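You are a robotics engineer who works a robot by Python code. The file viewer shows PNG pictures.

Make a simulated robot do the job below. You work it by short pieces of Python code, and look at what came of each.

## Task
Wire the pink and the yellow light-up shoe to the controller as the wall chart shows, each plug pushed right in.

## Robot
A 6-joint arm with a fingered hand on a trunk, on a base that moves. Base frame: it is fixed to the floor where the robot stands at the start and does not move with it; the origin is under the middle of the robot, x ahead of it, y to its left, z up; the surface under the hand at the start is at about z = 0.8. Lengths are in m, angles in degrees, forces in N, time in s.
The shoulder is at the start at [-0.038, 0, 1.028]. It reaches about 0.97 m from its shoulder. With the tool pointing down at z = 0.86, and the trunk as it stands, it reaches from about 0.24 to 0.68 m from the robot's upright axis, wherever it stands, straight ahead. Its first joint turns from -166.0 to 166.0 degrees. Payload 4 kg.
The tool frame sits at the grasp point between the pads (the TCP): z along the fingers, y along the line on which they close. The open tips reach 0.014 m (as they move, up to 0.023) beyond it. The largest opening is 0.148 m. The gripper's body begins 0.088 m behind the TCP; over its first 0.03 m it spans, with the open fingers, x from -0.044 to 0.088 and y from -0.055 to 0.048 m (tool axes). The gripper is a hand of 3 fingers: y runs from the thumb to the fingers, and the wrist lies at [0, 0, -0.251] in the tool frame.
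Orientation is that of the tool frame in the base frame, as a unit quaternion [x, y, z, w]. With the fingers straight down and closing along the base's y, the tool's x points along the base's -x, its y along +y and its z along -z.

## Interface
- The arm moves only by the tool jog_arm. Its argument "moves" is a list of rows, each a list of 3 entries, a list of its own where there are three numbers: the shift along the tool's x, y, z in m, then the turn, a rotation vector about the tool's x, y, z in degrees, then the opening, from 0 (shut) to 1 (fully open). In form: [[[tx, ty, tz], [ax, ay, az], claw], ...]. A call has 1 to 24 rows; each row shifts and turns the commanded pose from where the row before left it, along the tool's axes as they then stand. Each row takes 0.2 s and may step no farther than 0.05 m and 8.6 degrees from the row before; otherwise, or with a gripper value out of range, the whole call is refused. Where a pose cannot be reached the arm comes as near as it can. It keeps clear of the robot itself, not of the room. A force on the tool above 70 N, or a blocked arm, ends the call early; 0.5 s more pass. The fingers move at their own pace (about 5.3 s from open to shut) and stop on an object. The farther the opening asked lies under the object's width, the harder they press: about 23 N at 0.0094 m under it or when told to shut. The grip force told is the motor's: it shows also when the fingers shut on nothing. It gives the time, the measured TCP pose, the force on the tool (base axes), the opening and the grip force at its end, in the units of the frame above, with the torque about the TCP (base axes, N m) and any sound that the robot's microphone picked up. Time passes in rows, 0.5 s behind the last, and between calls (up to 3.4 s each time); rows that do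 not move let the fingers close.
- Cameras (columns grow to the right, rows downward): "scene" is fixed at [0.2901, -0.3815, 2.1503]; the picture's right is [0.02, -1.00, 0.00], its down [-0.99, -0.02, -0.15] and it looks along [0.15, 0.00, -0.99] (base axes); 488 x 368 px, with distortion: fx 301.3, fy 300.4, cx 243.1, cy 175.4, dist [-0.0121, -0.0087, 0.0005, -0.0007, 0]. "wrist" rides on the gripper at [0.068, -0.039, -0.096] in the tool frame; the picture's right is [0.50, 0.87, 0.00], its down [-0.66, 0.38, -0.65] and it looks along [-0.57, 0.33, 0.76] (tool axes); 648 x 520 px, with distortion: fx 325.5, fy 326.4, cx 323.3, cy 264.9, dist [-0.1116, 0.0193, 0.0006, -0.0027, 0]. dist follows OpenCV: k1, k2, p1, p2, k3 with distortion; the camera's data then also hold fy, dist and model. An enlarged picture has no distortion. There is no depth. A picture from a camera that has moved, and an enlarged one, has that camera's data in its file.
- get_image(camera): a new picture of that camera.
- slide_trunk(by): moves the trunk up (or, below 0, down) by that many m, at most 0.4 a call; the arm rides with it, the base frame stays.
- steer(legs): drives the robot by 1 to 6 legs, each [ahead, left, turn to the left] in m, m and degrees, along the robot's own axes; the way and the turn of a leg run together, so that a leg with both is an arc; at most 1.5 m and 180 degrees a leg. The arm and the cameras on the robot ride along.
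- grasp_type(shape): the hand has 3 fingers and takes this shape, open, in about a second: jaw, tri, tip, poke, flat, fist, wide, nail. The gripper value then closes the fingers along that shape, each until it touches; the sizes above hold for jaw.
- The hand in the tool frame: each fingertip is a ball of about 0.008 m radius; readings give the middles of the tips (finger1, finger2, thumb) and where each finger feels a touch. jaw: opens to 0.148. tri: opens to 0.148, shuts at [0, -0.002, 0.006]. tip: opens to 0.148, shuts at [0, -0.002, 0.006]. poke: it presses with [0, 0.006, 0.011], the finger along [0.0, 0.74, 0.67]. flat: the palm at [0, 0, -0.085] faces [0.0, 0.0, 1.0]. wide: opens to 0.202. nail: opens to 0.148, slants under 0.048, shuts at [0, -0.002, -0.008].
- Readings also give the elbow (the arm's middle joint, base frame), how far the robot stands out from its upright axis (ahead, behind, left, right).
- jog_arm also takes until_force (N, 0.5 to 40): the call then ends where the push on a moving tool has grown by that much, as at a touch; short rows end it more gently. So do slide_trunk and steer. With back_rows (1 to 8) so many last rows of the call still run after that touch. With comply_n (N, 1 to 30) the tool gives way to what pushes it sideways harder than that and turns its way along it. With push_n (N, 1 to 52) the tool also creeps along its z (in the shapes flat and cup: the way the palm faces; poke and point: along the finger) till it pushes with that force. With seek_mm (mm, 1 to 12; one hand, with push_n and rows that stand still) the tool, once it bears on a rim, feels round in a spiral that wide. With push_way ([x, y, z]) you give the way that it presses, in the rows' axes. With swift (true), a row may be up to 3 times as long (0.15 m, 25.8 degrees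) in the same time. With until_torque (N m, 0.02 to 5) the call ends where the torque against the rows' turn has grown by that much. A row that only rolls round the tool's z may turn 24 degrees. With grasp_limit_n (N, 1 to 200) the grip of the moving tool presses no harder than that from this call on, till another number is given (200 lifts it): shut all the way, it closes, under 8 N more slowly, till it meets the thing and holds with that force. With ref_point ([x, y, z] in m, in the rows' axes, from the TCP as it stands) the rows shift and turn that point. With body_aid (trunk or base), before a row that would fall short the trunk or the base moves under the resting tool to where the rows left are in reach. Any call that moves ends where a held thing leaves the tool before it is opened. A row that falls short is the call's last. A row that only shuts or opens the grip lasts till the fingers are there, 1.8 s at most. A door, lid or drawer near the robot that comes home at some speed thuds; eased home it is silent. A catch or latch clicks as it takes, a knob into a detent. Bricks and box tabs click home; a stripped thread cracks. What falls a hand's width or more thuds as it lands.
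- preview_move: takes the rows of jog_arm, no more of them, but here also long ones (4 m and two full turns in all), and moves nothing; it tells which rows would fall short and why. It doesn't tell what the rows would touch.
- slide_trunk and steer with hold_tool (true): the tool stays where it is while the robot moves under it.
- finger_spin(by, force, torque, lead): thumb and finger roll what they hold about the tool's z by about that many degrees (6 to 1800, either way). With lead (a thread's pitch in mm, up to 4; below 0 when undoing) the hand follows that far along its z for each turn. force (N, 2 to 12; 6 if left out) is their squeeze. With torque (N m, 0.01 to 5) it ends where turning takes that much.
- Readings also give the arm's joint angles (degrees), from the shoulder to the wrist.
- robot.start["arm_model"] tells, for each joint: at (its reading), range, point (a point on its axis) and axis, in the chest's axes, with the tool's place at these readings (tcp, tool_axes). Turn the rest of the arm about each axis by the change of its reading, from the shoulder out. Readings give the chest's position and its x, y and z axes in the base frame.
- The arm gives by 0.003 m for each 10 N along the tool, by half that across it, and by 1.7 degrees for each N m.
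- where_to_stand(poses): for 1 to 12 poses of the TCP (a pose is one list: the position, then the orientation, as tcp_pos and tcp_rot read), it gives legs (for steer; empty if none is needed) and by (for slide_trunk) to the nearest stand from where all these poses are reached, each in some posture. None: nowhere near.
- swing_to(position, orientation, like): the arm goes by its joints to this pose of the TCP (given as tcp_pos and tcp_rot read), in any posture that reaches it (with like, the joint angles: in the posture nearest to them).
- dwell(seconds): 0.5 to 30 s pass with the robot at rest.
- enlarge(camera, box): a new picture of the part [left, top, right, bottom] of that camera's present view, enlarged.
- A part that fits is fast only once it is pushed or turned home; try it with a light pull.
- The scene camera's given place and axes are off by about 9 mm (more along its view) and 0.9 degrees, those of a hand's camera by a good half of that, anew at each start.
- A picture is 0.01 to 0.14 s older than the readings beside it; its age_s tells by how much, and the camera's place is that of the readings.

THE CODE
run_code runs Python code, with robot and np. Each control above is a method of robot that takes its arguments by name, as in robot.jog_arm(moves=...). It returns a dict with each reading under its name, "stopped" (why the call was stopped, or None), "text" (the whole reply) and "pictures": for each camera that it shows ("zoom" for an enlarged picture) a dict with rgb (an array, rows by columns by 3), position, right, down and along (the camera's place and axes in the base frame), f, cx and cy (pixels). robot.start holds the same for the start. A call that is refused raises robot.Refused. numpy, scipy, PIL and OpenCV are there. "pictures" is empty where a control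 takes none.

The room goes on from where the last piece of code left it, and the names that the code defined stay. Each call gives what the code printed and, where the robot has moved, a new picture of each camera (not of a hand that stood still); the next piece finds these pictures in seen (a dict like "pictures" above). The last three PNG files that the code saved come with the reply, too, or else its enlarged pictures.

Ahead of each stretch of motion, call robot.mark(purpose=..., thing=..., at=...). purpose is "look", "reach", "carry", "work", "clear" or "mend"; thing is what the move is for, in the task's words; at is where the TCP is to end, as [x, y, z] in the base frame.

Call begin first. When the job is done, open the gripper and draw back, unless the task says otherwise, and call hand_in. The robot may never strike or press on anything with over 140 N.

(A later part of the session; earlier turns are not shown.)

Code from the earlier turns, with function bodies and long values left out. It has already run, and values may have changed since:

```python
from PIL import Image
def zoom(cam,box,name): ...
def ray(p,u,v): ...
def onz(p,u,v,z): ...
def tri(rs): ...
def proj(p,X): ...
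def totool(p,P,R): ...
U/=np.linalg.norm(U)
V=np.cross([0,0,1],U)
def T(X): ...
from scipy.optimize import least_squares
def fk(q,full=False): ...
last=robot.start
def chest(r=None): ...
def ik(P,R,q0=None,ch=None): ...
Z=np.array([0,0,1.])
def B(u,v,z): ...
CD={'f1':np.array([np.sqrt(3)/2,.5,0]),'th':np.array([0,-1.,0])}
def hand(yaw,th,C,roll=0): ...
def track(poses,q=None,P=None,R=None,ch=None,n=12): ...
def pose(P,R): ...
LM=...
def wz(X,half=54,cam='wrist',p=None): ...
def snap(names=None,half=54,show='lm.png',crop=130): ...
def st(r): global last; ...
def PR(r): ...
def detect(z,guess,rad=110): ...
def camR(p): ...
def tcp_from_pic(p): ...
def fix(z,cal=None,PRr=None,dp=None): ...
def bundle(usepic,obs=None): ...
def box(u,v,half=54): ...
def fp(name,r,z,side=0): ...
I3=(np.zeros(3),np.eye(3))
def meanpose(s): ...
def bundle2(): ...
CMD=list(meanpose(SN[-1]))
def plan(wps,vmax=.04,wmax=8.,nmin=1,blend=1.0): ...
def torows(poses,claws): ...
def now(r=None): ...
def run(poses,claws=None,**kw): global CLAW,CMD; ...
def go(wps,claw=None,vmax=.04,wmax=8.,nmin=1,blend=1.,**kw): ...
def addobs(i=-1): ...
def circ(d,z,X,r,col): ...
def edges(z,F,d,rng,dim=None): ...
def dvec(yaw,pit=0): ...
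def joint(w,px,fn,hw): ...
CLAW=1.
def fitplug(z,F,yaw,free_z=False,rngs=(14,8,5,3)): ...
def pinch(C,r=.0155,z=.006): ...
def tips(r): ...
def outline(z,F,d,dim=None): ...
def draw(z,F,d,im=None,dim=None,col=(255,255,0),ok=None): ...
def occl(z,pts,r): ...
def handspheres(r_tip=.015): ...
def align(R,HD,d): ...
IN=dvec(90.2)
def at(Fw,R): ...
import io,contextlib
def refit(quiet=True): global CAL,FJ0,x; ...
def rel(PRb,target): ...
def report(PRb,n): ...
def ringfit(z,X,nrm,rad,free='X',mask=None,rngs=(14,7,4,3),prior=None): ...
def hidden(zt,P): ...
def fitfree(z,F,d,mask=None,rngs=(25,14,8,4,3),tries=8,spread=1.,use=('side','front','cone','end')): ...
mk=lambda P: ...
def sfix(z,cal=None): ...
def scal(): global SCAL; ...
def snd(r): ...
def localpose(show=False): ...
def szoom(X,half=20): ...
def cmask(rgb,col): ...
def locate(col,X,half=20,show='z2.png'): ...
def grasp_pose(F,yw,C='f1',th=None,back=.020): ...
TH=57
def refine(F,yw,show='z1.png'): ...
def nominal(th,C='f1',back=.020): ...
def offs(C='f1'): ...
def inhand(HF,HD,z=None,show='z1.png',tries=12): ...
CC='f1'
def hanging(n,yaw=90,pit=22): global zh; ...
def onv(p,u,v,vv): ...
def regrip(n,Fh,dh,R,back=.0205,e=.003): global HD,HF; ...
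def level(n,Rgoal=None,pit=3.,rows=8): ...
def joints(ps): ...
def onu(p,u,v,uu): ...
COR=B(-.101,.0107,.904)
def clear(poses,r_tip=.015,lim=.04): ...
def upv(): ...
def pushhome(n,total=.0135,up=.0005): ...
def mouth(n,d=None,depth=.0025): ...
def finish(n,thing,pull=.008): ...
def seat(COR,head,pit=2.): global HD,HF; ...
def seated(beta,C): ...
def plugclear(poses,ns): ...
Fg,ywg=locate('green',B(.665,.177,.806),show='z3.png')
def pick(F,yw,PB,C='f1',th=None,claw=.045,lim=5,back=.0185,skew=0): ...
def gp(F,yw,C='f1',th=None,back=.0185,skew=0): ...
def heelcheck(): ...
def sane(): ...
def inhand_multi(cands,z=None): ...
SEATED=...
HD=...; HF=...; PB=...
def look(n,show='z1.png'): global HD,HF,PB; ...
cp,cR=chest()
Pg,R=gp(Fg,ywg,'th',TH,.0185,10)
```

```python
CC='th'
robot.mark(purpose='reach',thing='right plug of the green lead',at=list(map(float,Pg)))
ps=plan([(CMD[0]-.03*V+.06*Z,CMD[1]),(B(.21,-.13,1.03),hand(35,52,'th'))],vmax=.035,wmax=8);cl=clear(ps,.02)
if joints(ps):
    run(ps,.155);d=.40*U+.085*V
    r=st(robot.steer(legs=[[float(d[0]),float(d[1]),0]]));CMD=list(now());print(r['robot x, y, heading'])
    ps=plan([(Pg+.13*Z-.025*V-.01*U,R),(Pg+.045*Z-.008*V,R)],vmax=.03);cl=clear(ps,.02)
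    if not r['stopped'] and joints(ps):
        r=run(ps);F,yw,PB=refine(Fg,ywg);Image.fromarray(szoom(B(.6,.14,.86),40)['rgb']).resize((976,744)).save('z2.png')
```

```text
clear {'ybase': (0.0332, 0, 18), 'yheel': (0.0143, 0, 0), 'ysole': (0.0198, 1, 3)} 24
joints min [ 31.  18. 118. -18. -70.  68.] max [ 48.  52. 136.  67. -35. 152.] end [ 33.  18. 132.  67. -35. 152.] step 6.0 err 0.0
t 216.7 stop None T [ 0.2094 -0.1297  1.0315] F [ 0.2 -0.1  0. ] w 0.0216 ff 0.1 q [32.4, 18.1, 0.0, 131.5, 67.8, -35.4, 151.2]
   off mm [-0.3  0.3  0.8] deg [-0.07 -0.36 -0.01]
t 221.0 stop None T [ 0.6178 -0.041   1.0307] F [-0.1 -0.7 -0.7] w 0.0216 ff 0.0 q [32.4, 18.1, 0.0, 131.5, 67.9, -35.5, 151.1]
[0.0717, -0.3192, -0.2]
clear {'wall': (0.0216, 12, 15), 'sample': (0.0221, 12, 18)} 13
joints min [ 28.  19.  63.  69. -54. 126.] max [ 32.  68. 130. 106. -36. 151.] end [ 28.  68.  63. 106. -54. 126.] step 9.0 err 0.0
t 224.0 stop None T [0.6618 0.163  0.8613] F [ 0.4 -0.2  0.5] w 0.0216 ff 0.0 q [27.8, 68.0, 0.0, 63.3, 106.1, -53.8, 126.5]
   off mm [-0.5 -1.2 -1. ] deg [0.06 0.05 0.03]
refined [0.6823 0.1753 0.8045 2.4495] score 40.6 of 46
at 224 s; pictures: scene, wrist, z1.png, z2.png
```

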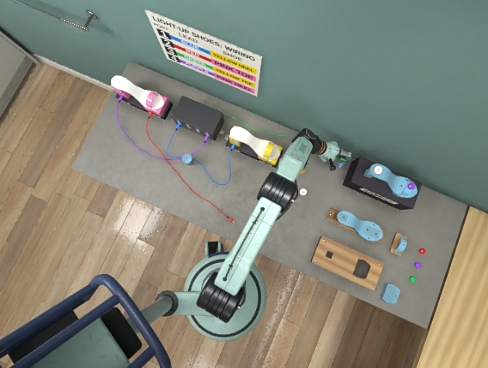

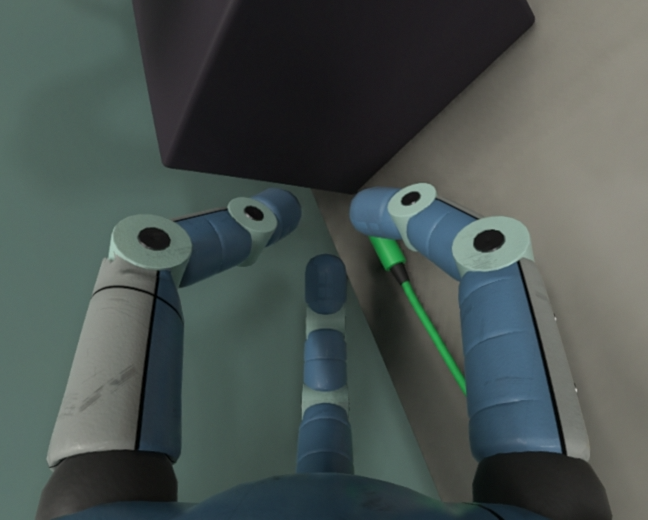

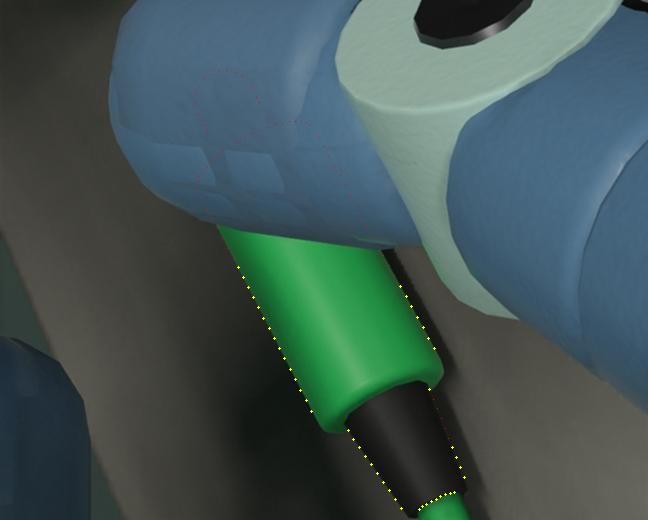

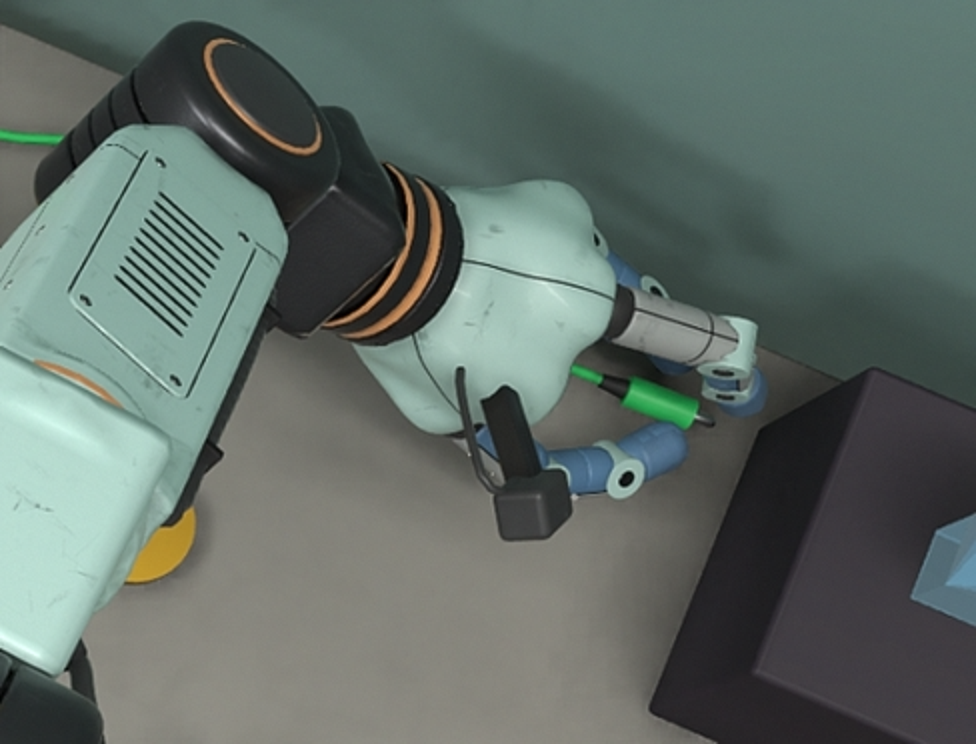

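```python
Pg,R=rel(PB,gp(F,yw,'th',55,.0185,9))
r=run([(Pg+h*Z,R) for h in [.036,.026,.017,.01,.005]],.125)
r=run([(Pg+h*Z,R) for h in np.arange(.002,-.0051,-.0015)],.125,until_force=3);tips(r)
dn=list(map(float,CMD[1].T@-Z));P0,R0=CMD
r=run([(P0,R0)]*2+[(P0-.0005*Z,R0)]+[(P0-.001*Z,R0)]*3,[.125]*2+[.045]*4,push_n=4,push_way=dn,grasp_limit_n=5);tips(r);print(r['fingertips'])
P,R_=now();HF,HD=inhand(R_.T@(F-P),R_.T@dvec(yw+3),box(330,228,62));offs(CC);sane()
```

```text
t 225.3 stop None T [0.6645 0.1746 0.8232] F [-0.7  0.6 -0.1] w 0.017 ff 0.0 q [28.0, 75.0, 0.0, 53.3, 110.8, -54.4, 121.6]
   off mm [ 1.2 -0.1 -0.9] deg [-0.3  -0.   -0.07]
t 226.9 stop stopped in row 5: the force on the tool changed by as much as was asked; the commanded pose now lies on the row's line, as far along as the tool got T [0.6646 0.1753 0.8185] F [0.4 0.7 1.5] w 0.0167 ff 0.0 q [27.9, 75.6, 0.0, 52.9, 110.6, -54.3, 121.9]
   off mm [1.1 0.  4.1] deg [-0.24 -0.03 -0.03]
   tips [array([0.6673, 0.1616, 0.8084]), array([0.662 , 0.19  , 0.8079]), array([0.6788, 0.1789, 0.8296])]
   touch [(array([0.6686, 0.1588, 0.7999]), array([2.9, 6.6, 5.4])), (array([0.6611, 0.1923, 0.8002]), array([-2.5,  6.5,  4. ])), None]
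t 228.8 stop None T [0.6643 0.176  0.8164] F [-0.6 -0.3  3.8] w 0.008 ff 0.0 q [27.9, 76.0, 0.0, 52.4, 110.7, -54.3, 121.9]
   off mm [ 0.1 -0.7 -1.3] deg [ 0.1   0.01 -0.02]
   tips [array([0.6691, 0.1631, 0.8087]), array([0.6643, 0.1863, 0.8089]), array([0.6761, 0.1771, 0.8229])]
   touch [(array([0.6694, 0.167 , 0.8054]), array([-3.8,  2.1,  2.7])), (array([0.6645, 0.1832, 0.8054]), array([3.1, 3.1, 1.7])), None]
[[0.0124, 0.005, 0.0061], [-0.0113, 0.0049, 0.0058], [0.0001, -0.0121, 0.0058]]
in hand: score 23.6 of 73 med 0.54 shift mm [ 3.6 -4.6 -7.1] turn 4.0 F [ 0.0054 -0.0045  0.0144] d [ 0.0436 -0.5421  0.8392]
   pinch above axis mm -3.2 behind front 12.4 | top finger above 11.3 behind 3.3 beta 32.9
   touch radii [ 7.6 14.6]
at 230 s; pictures: scene, wrist, z1.png
```

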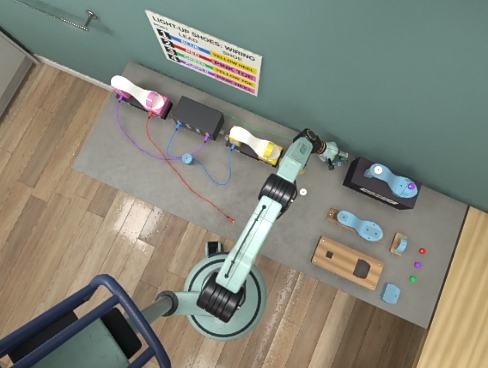

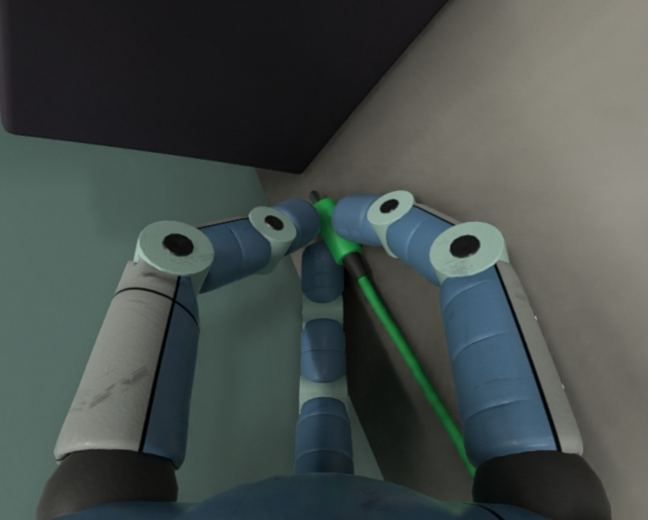

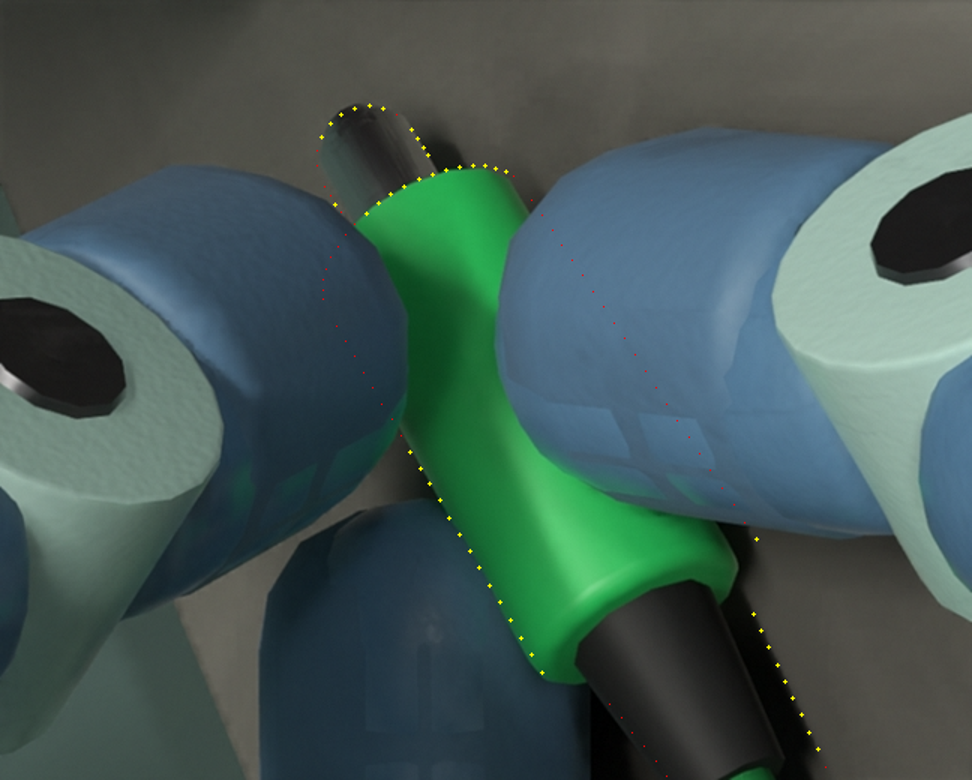

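```python
P0,R0=CMD
r=run([(P0-.0003*Z,R0)]*3,.018,push_n=4,push_way=dn,grasp_limit_n=5);tips(r);print(r['fingertips'])
P,R_=now();HF,HD=R_.T@(F+Z*.001-P),R_.T@dvec(yw+3)
robot.mark(purpose='carry',thing='green plug to port 3',at=list(map(float,at(LM['p3'],hand(90,55,'th',-50))[0])))
r=go([(CMD[0]+.025*Z-.005*V-.003*U,CMD[1])],vmax=.008);tips(r);print(r['fingertips'])
draw(fix(box(330,228,62),PRr=I3),HF,HD).resize((972,780)).save('z1.png')
```

```text
t 230.8 stop None T [0.6634 0.1745 0.815 ] F [ 0.3 -0.2  1.7] w 0.0045 ff 5.2 q [27.9, 76.0, 0.0, 52.7, 110.5, -54.3, 122.1]
   off mm [-1.3 -0.8 -1.4] deg [-0.07 -0.   -0.01]
   tips [array([0.6679, 0.1637, 0.8075]), array([0.6644, 0.1853, 0.8075]), array([0.671 , 0.176 , 0.8173])]
   touch [(array([0.6672, 0.1684, 0.807 ]), array([-4.7,  0.3,  0.5])), (array([0.6638, 0.1806, 0.8069]), array([ 4.5,  1.4, -0.9])), (array([0.6705, 0.1738, 0.8118]), array([2. , 5.1, 2.4]))]
[[0.0111, 0.0043, 0.0062], [-0.0108, 0.0038, 0.0068], [-0.0003, -0.0069, 0.005]]
t 232.3 stop None T [0.6605 0.1697 0.8407] F [ 1.   1.1 -0.4] w 0.0042 ff 4.7 q [27.8, 71.7, 0.0, 57.7, 110.1, -54.0, 122.9]
   off mm [1.  0.6 0.9] deg [-0.02  0.05  0.12]
   tips [array([0.6659, 0.1593, 0.8334]), array([0.6623, 0.1809, 0.8334]), array([0.6681, 0.171 , 0.8417])]
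   touch [(array([0.6649, 0.1647, 0.833 ]), array([-5.5,  0.3,  0.3])), (array([0.6616, 0.1766, 0.8315]), array([ 4.1,  2.5, -0.2])), (array([0.6683, 0.1702, 0.8368]), array([0.8, 4. , 2.8]))]
[[0.0111, 0.0043, 0.0062], [-0.0108, 0.0038, 0.0068], [0.0001, -0.0051, 0.0051]]
at 232 s; pictures: scene, wrist, z1.png
```

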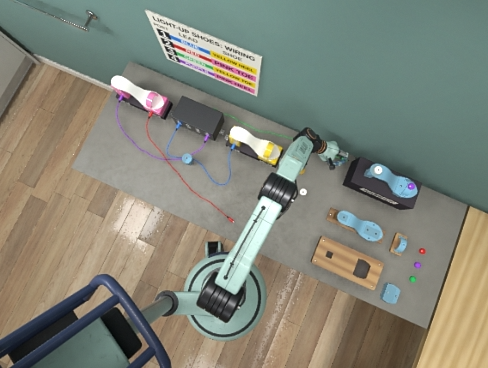

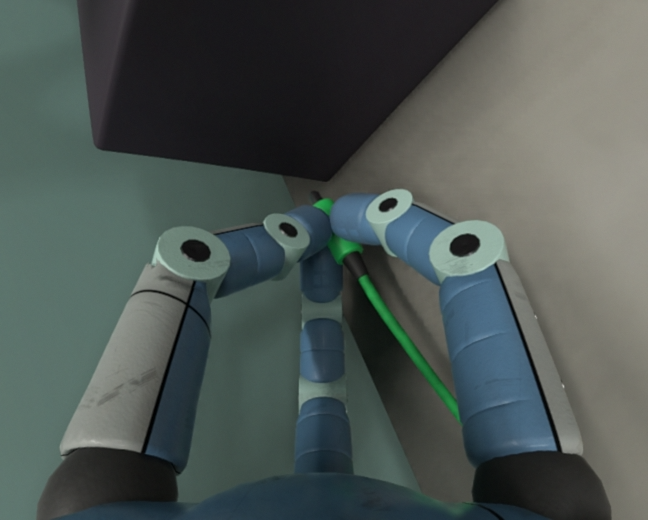

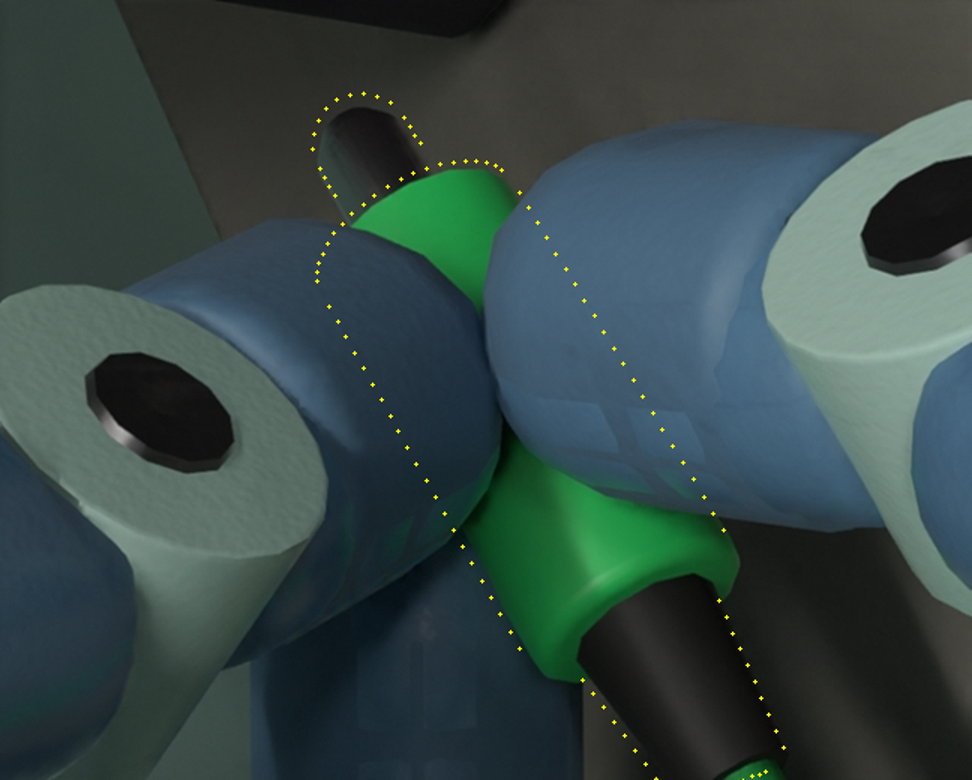

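```python
ps=plan([at(B(.665,.15,1.0),hand(12,65,'th')),at(B(.635,.13,1.22),hand(12,78,'th')),at(B(.60,.13,1.37),hand(12,82,'th'))],vmax=.027,wmax=5);cl=clear(ps)
print(robot.preview_move(moves=torows(ps[:24],[CLAW]*24))['text'])
if joints(ps):
    r=run(ps);tips(r);Image.fromarray(szoom(B(.35,.1,.8),75)['rgb']).resize((976,744)).save('z2.png')
    draw(fix(box(330,228,62),PRr=I3),HF,HD).save('z1.png')
```

```text
clear {'wall': (0.0177, 0, 15), 'sample': (0.0274, 0, 18), 'table': (0.0266, 0, 12)} 23
every row is in reach
fingertips at the last pose, as now bent (base frame): [[0.561, -0.741, 1.364], [0.582, -0.745, 1.364], [0.571, -0.743, 1.374]]
joints min [ 18.  30.  59.  98. -82. 100.] max [ 28.  71.  80. 110. -54. 127.] end [ 18.  30.  66.  98. -82. 100.] step 3.0 err 0.0
t 237.2 stop None T [0.5788 0.1258 1.369 ] F [ 0.1 -0.1 -0.7] w 0.0042 ff 5.3 q [17.8, 29.4, 0.0, 66.7, 98.3, -81.6, 100.8]
   off mm [ 0.2 -1.9 -0.7] deg [ 0.1  -0.07 -0.06]
   tips [array([0.5865, 0.1166, 1.3628]), array([0.5829, 0.138 , 1.364 ]), array([0.5847, 0.1273, 1.373 ])]
   touch [(array([0.5864, 0.122 , 1.362 ]), array([-5.3,  0.6,  1.2])), (array([0.583 , 0.1335, 1.3627]), array([ 4.4,  1.4, -0.7])), (array([0.5865, 0.1279, 1.3685]), array([-0.2,  4.2,  2.5]))]
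at 240 s; pictures: scene, wrist, z2.png, z1.png
```

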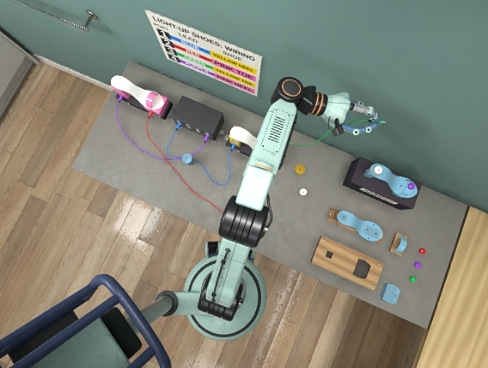

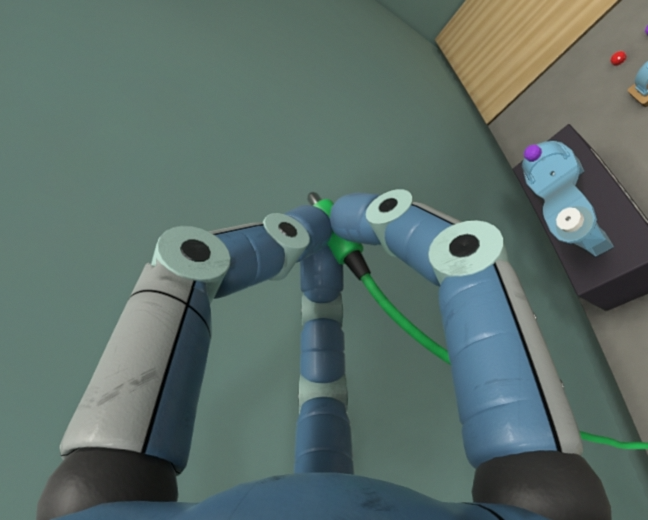

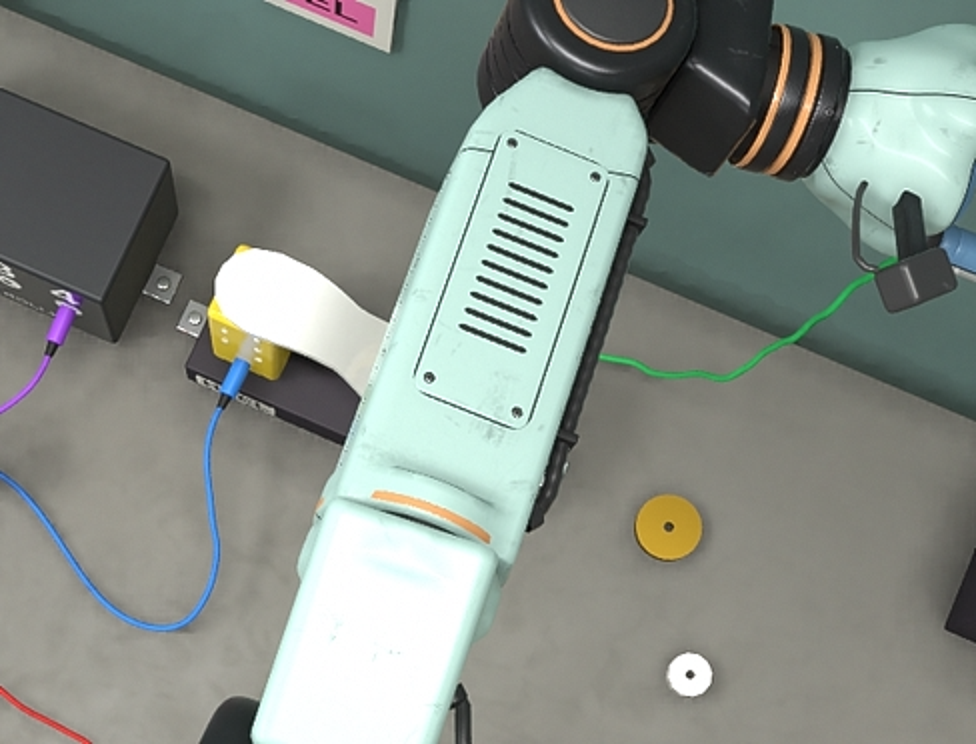

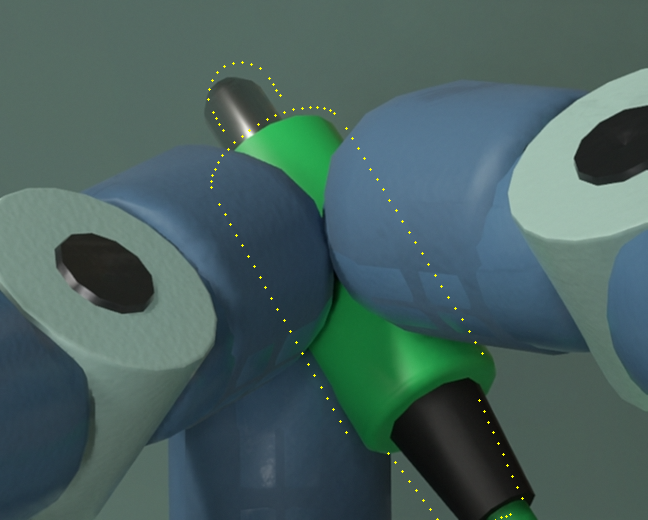

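```python
ps=plan([at(B(.665,.13,1.48),hand(12,82,'th')),at(B(.69,-.13,1.49),hand(12,82,'th'))],vmax=.022,wmax=5,blend=1.5)
print(robot.preview_move(moves=torows(ps[:24],[CLAW]*24))['text'])
if joints(ps):
    r=run(ps);tips(r);Image.fromarray(szoom(B(.5,-.08,.8),75)['rgb']).resize((976,744)).save('z2.png')
```

```text
every row is in reach
fingertips at the last pose, as now bent (base frame): [[0.285, -0.721, 1.483], [0.307, -0.725, 1.482], [0.296, -0.724, 1.493]]
joints min [ 18. -14.  54.  98. -82.  85.] max [ 31.  29. 105. 101. -69. 100.] end [ 31. -14. 105.  99. -69.  94.] step 5.0 err 0.0
t 249.3 stop None T [ 0.6716 -0.1333  1.4878] F [ 0.3 -0.9  0.4] w 0.0042 ff 4.7 q [31.6, -13.6, 0.0, 105.6, 98.8, -68.6, 94.6]
   off mm [ 2.2 -1.5 -1.1] deg [ 0.13 -0.16 -0.06]
   tips [array([ 0.6781, -0.1421,  1.4839]), array([ 0.673 , -0.1224,  1.484 ]), array([ 0.6767, -0.1323,  1.4927])]
   touch [(array([ 0.6782, -0.1381,  1.4816]), array([-3.9,  2.1,  1.2])), (array([ 0.675 , -0.1273,  1.4816]), array([5.2, 2.3, 1.2])), (array([ 0.679 , -0.132 ,  1.4879]), array([0.2, 4.4, 2.9]))]
at 251 s; pictures: scene, wrist, z2.png
```

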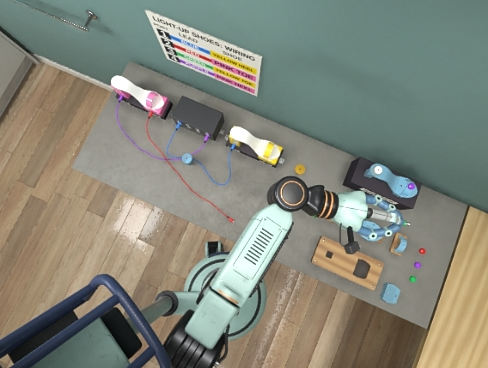

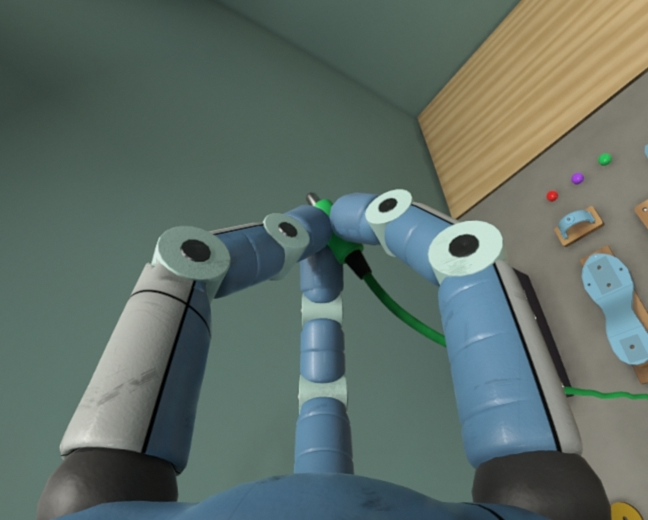

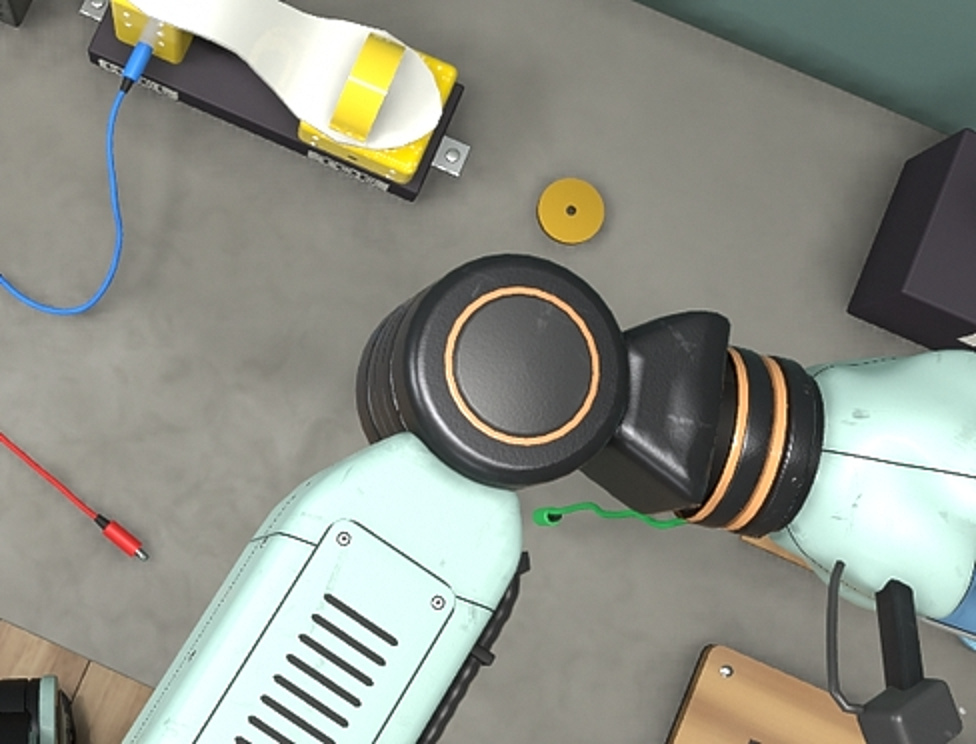

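```python
ps=plan([at(B(.66,-.128,1.42),hand(12,82,'th')),at(B(.47,-.12,1.22),hand(15,78,'th'))],vmax=.024,wmax=5,blend=1.5)
if joints(ps):
    r=run(ps);tips(r);Image.fromarray(szoom(B(.4,-.12,.8),75)['rgb']).save('z3.png')
    if not r['stopped']:
        d=-.33*U-.08*V
        r=st(robot.steer(legs=[[float(d[0]),float(d[1]),0]]));CMD=list(now());print(r['robot x, y, heading']);tips(r)
        Image.fromarray(szoom(B(.25,-.12,.8),75)['rgb']).resize((976,744)).save('z2.png')
```

```text
joints min [ -7. -14. 106.  96. -91.  95.] max [ 31.   7. 126. 109. -69. 140.] end [ -7.   7. 126. 109. -91. 140.] step 3.0 err 0.0
t 259.9 stop None T [ 0.4501 -0.1237  1.2196] F [ 0.5  0.1 -0.9] w 0.0044 ff 5.4 q [-6.9, 6.9, 0.0, 126.5, 108.4, -90.8, 141.2]
   off mm [ 1.9 -0.9 -2.1] deg [0.3  0.01 0.15]
   tips [array([ 0.4582, -0.1323,  1.214 ]), array([ 0.452 , -0.113 ,  1.2143]), array([ 0.4569, -0.1225,  1.2227])]
   touch [(array([ 0.4577, -0.1283,  1.2117]), array([-4. ,  2.1,  1.1])), (array([ 0.4535, -0.1179,  1.211 ]), array([5.1, 3.1, 0.8])), (array([ 0.4589, -0.122 ,  1.2182]), array([0.1, 4. , 3. ]))]
t 266.1 stop None T [ 0.1146 -0.2077  1.2192] F [-0.5  0.6  0.7] w 0.0044 ff 5.3 q [-6.8, 6.8, 0.0, 126.5, 108.4, -90.8, 141.2]
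[0.1259, 0.0178, -0.3]
   tips [array([ 0.1215, -0.2153,  1.2145]), array([ 0.1153, -0.1959,  1.2148]), array([ 0.1202, -0.2054,  1.2232])]
   touch [(array([ 0.1218, -0.2106,  1.2115]), array([-4.4,  2.6,  2.2])), (array([ 0.1175, -0.2008,  1.2124]), array([5.3, 2.1, 1.4])), (array([ 0.1223, -0.2045,  1.2178]), array([-0.3,  4.8,  3.4]))]
at 268 s; pictures: scene, wrist, z3.png, z2.png
```

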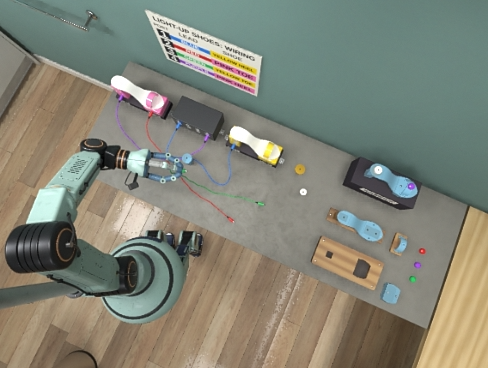

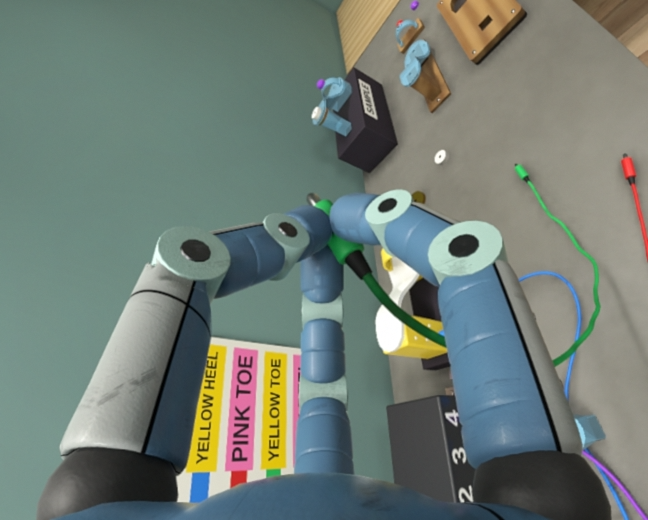

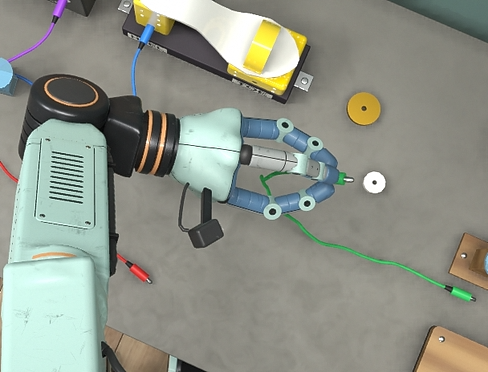

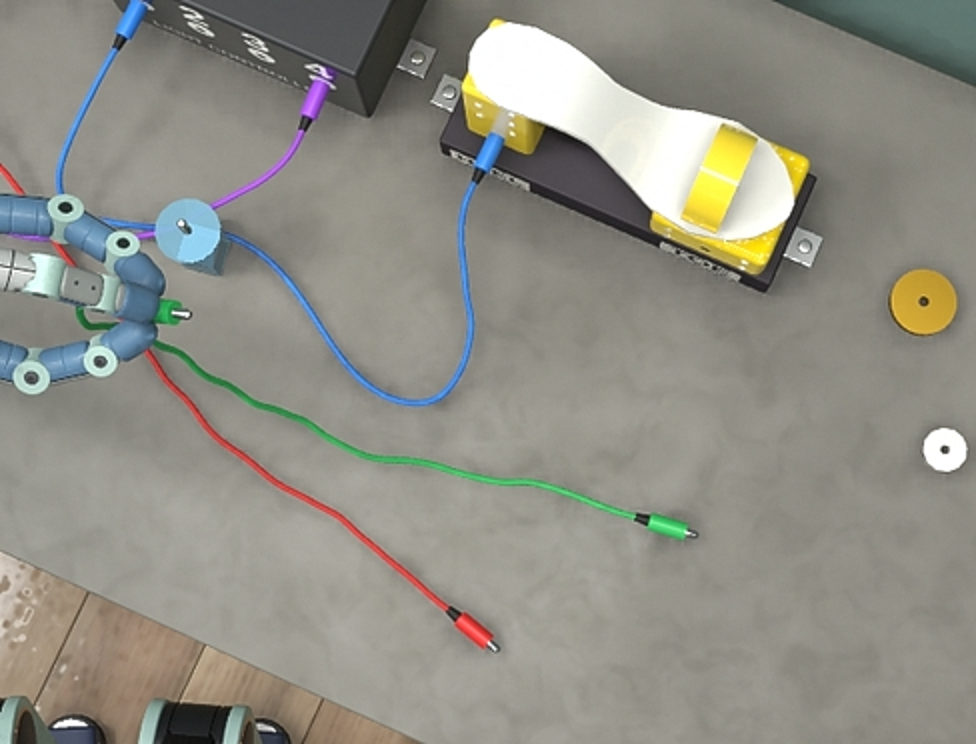

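```python
import inspect
a=robot.get_image(camera='scene')['pictures']['scene'];Image.fromarray(a['rgb']).resize((976,736)).save('a.png')
w=robot.get_image(camera='wrist')['pictures']['wrist'];Image.fromarray(w['rgb']).save('b.png')
z=box(330,228,64);draw(fix(z,PRr=I3),HF,HD).resize((972,780)).save('c.png')
sane();offs(CC);print(HF,HD)
```

```text
   touch radii [4.8 5.7 4.7]
   pinch above axis mm 3.1 behind front 17.1 | top finger above 10.4 behind 12.1 beta 35.0
[ 0.0025 -0.0035  0.0208] [ 0.1029 -0.5698  0.8153]
at 272 s; pictures: a.png, b.png, c.png
```

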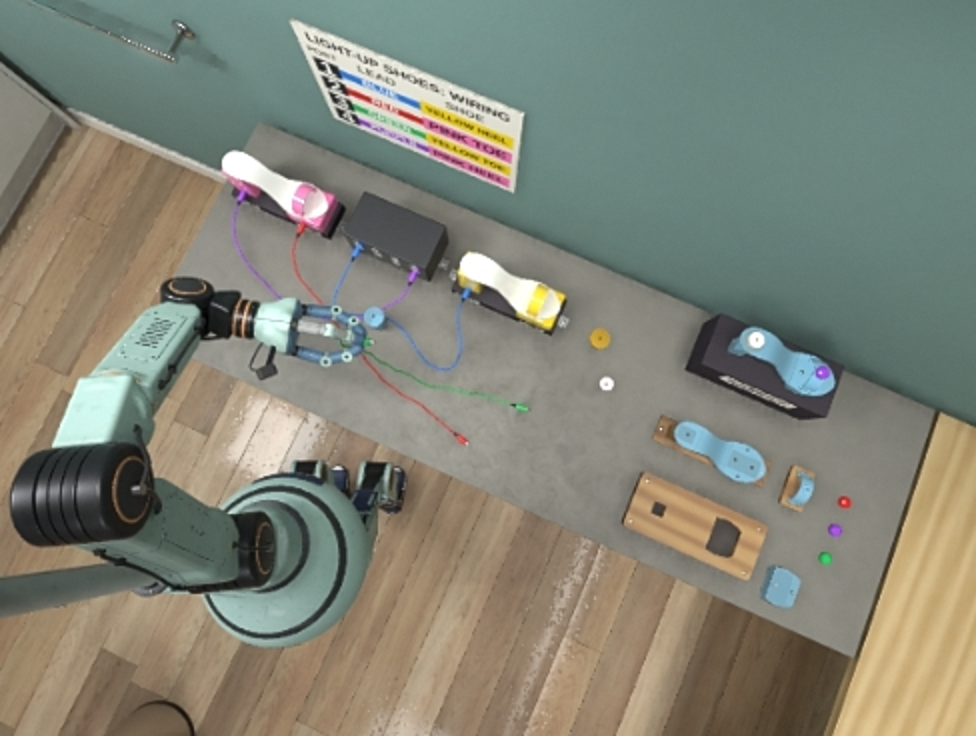

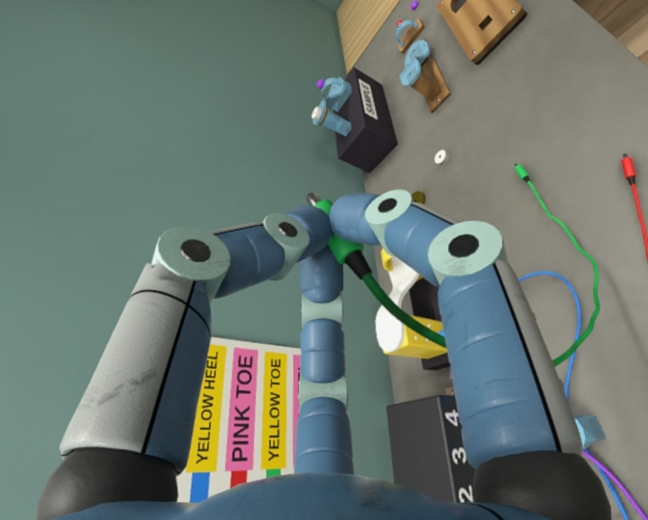

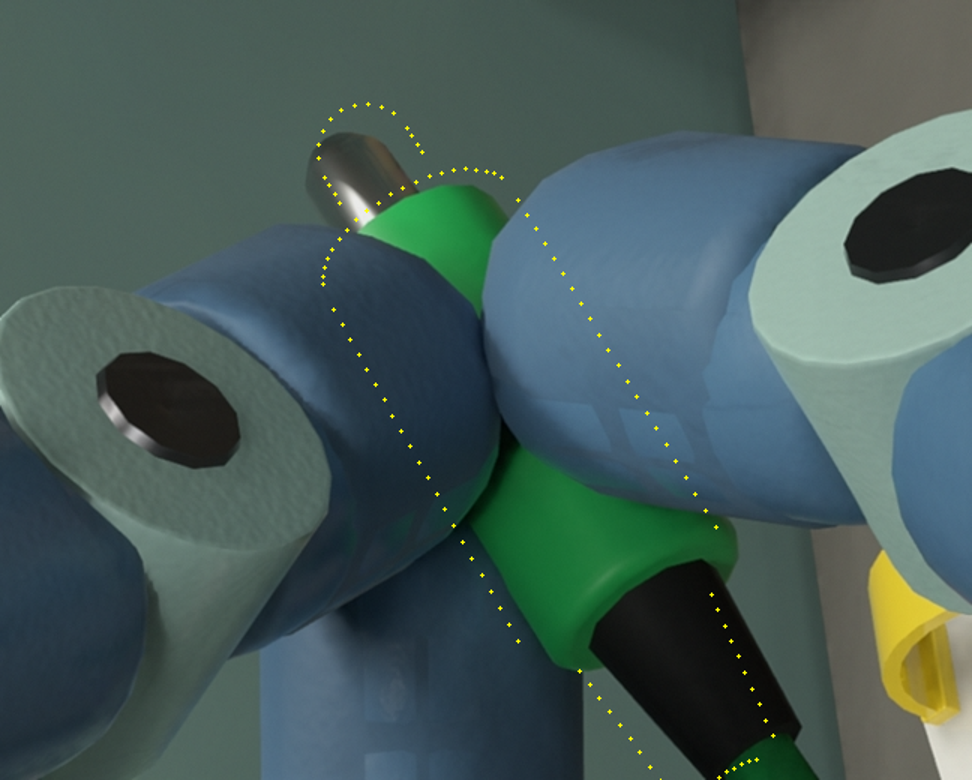

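```python
z=box(330,228,64)
c=[(HF,HD)]
for dx in(0,.1,.2):
  for be in (28,35,42):
    hd=CD['th']*np.sin(np.radians(be))+Z*np.cos(np.radians(be))+np.array([dx-.1,0,0]);hd/=np.linalg.norm(hd)
    c.append((HF-HD*.017+hd*.016,hd))
HF2,HD2=inhand_multi(c,z)
HFo,HDo=HF,HD;HF,HD=HF2,HD2;sane();offs(CC)
print(last['touch'],last['fingertips'])
```

```text
in hand: score 42.3 of 65 med 0.37 shift mm [-0.   0.   0.1] turn 0.0 F [-0.0004 -0.0025  0.0238] d [ 0.0441 -0.6101  0.7911]
   touch radii [7.3 5.7 7.7]
   pinch above axis mm 6.5 behind front 18.6 | top finger above 13.5 behind 13.2 beta 37.6
[[0.0056, 0.0063, 0.0078], [-0.005, 0.0058, 0.0061], [-0.0002, -0.0003, 0.0085]] [[0.01, 0.0037, 0.0056], [-0.0103, 0.0037, 0.0047], [0.0001, -0.0051, 0.0051]]
at 272 s; pictures: z1.png
```

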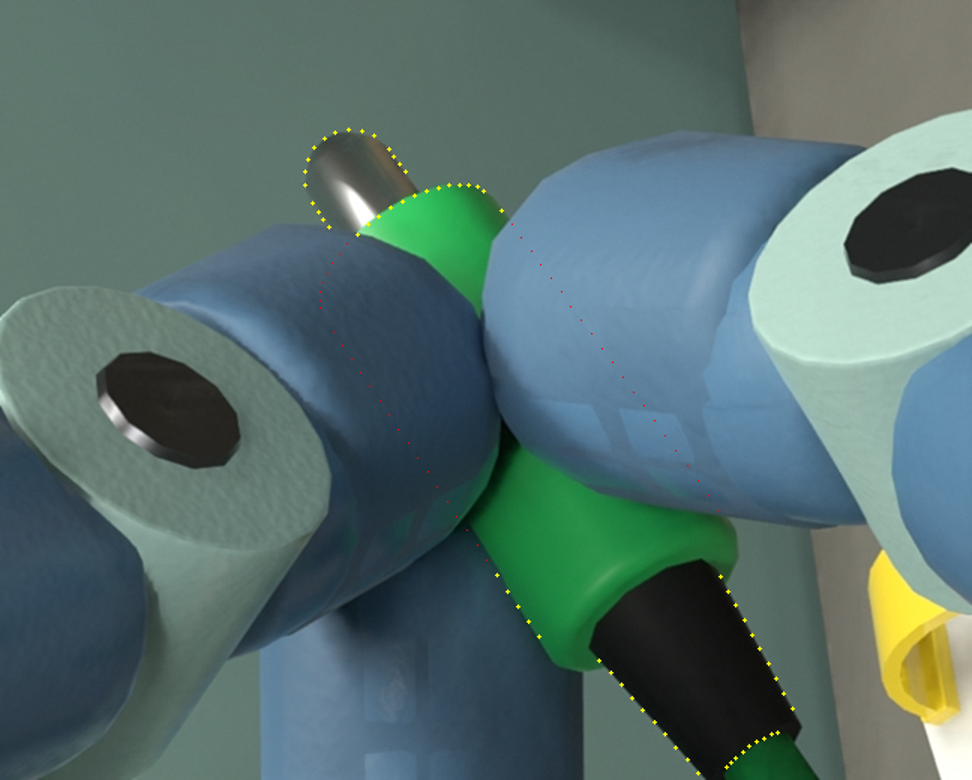

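```python
def inhand_t(HF,HD,z=None,show='z1.png',wt=3.):
    z=fix(z or box(330,228,64),PRr=I3);tp=np.array([t for t in last['touch'] if t is not None]);best=None;rs=np.random.RandomState(0)
    a1=np.cross(HD,Z);a1/=np.linalg.norm(a1);a2=np.cross(HD,a1)
    def get(y):
        dd=HD+a1*y[3]+a2*y[4];dd/=np.linalg.norm(dd);return HF-HD*.02+y[:3]+dd*.02,dd
    def tr_(y):
        f,d=get(y);return (np.linalg.norm(np.cross(tp-f,d),axis=1)-.0059)/.001
    view=HF-z['position'];view/=np.linalg.norm(view)
    for tr in range(14):
        y=np.zeros(5)
        if tr:y=rs.randn(5)*[.0002,.0002,.0002,.03,.03];y[:3]+=view*rs.randn()*.002
        for rng in(10,7,5,4,3):
            e,n,ok,K=edges(z,*get(y),rng);ok&=~occl(z,outline(z,*get(y))[0],last)
            s=least_squares(lambda y:np.r_[((proj(z,outline(z,*get(y))[0])-e)*n).sum(1)[ok],np.tile(tr_(y),int(wt*2))*rng/5],y,x_scale=[1e-3]*3+[.05]*2,loss='soft_l1',f_scale=rng/5,max_nfev=12);y=s.x
        res=s.fun[:ok.sum()];sc=np.exp(-res**2/1.).sum()-2*(tr_(y)**2).sum()
        if best is None or sc>best[0]:best=(sc,get(y),ok,np.median(abs(res)),tr_(y))
    f,d=best[1];print('touch fit: score',round(best[0],1),'med',round(best[3],2),'touch err mm',best[4].round(1),'F',f,'d',d)
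    if show:draw(z,f,d,ok=best[2]).resize((972,780)).save(show)
    return f,d
HF,HD=inhand_t(HF,HD,z);sane();offs(CC)
PB=now()
Rc=align(hand(45,TH,'th'),HD,dvec(45,2))
wps=[(B(-.08,-.20,1.10),hand(25,68,'th')),(B(-.135,-.08,.98),hand(40,60,'th')),at(COR+dvec(45)*.02+Z*.04,Rc),at(COR+dvec(45)*.02+Z*.02,Rc)]
ps=plan(wps,vmax=.022,wmax=5);clear(ps,.0133);print(joints(ps));print(plugclear(ps[-8:],['p1','pT']))
```

```text
touch fit: score 43.0 med 0.49 touch err mm [ 0.8 -0.3  1.1] F [-0.0001 -0.0027  0.0233] d [ 0.0366 -0.6026  0.7972]
   touch radii [6.7 5.6 7. ]
   pinch above axis mm 5.8 behind front 18.3 | top finger above 12.9 behind 13.0 beta 37.1
clear {'ctrl': (0.0138, 26, 9), 'ptoe': (0.0353, 26, 13), 'pstrap': (0.0344, 26, 15)} 27
joints min [-26.   7.  93. 101. -91. 138.] max [ -7.  47. 126. 120. -55. 148.] end [-10.  47.  93. 101. -55. 138.] step 3.0 err 0.0
True
[61, 78]
at 272 s; pictures: z1.png
```

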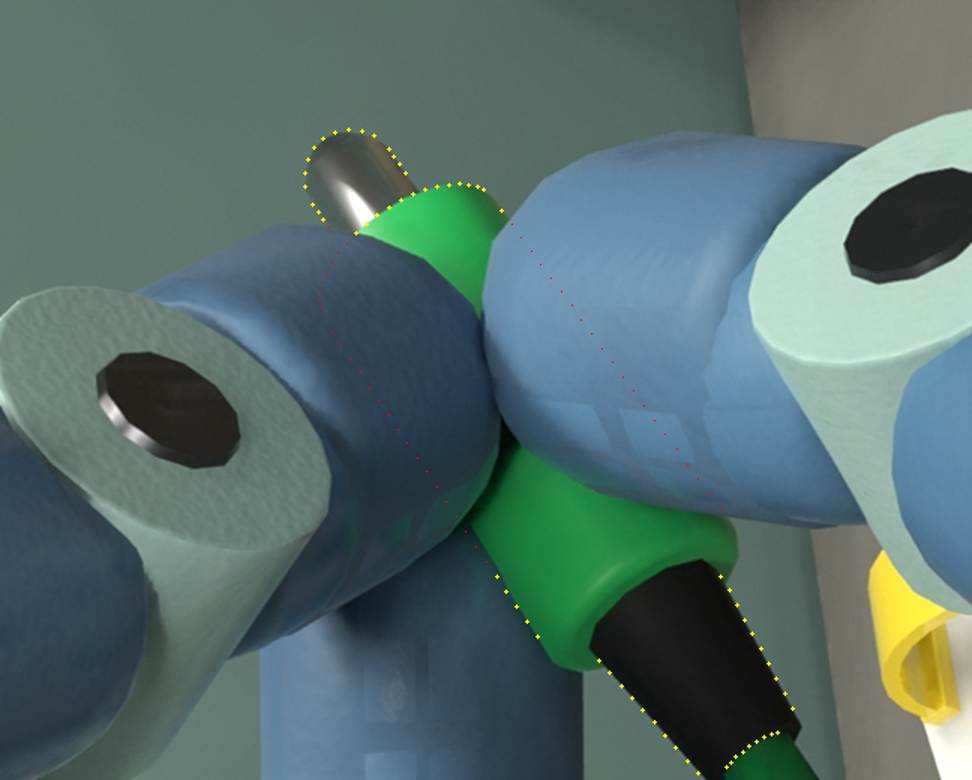

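```python
print(last['text'])
r=st(robot.dwell(seconds=.5));print(r['text'])
z2=box(330,228,64);print(np.abs(z2['rgb'].astype(int)-z['rgb']).mean())
draw(fix(z2,PRr=I3),HF,HD).resize((972,780)).save('c.png')
```

```text
clock: 266.1
tcp_pos: [0.4477, -0.1782, 1.2192]
tcp_rot: [0.055, 0.775, -0.628, -0.041]
force: [0.7, 0.2, 0.7]
wrist_torque: [0.0, -0.01, -0.03]
grip_width: 0.0044
finger_force: 5.3
shape: tip
fingertips: [[0.01, 0.0037, 0.0056], [-0.0103, 0.0037, 0.0047], [0.0001, -0.0051, 0.0051]]
touch: [[0.0056, 0.0063, 0.0078], [-0.005, 0.0058, 0.0061], [-0.0002, -0.0003, 0.0085]]
joint angles: [-6.8, 6.8, 0.0, 126.5, 108.4, -90.8, 141.2]
elbow: [0.2288, 0.0299, 1.5105]
trunk travel left (down, up): [-0.298, 0.019]
robot x, y, heading: [0.1259, 0.0178, -0.3]
stands out: [0.415, 0.26, 0.355, 0.26]
chest position: [0.0809, 0.0223, 1.1536]
chest axes: [[0.9948, -0.0001, -0.102], [0.0001, 1.0, -0.0001], [0.102, 0.0001, 0.9948]]
t 272.8 stop None T [ 0.1146 -0.2076  1.2192] F [0.7 0.9 0.1] w 0.0044 ff 5.0 q [-6.8, 6.8, 0.0, 126.5, 108.4, -90.8, 141.2]
clock: 272.8
tcp_pos: [0.4478, -0.1782, 1.2192]
tcp_rot: [0.055, 0.775, -0.628, -0.041]
force: [0.5, -1.0, 0.1]
mean force: [0.17, 0.34, -0.02]
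wrist_torque: [-0.02, 0.0, 0.01]
grip_width: 0.0044
finger_force: 5.0
shape: tip
fingertips: [[0.01, 0.0037, 0.0056], [-0.0103, 0.0037, 0.0047], [0.0001, -0.0051, 0.0051]]
touch: [[0.0062, 0.0057, 0.0075], [-0.0048, 0.0063, 0.0059], [0.0002, -0.0015, 0.0079]]
joint angles: [-6.8, 6.8, 0.0, 126.5, 108.4, -90.8, 141.2]
elbow: [0.2288, 0.0299, 1.5105]
trunk travel left (down, up): [-0.298, 0.019]
robot x, y, heading: [0.1259, 0.018, -0.3]
stands out: [0.415, 0.26, 0.355, 0.26]
chest position: [0.081, 0.0223, 1.1536]
chest axes: [[0.9948, -0.0001, -0.1021], [0.0001, 1.0, 0.0], [0.1021, 0.0, 0.9948]]
10.597996794871795
at 274 s; pictures: scene, wrist, c.png
```

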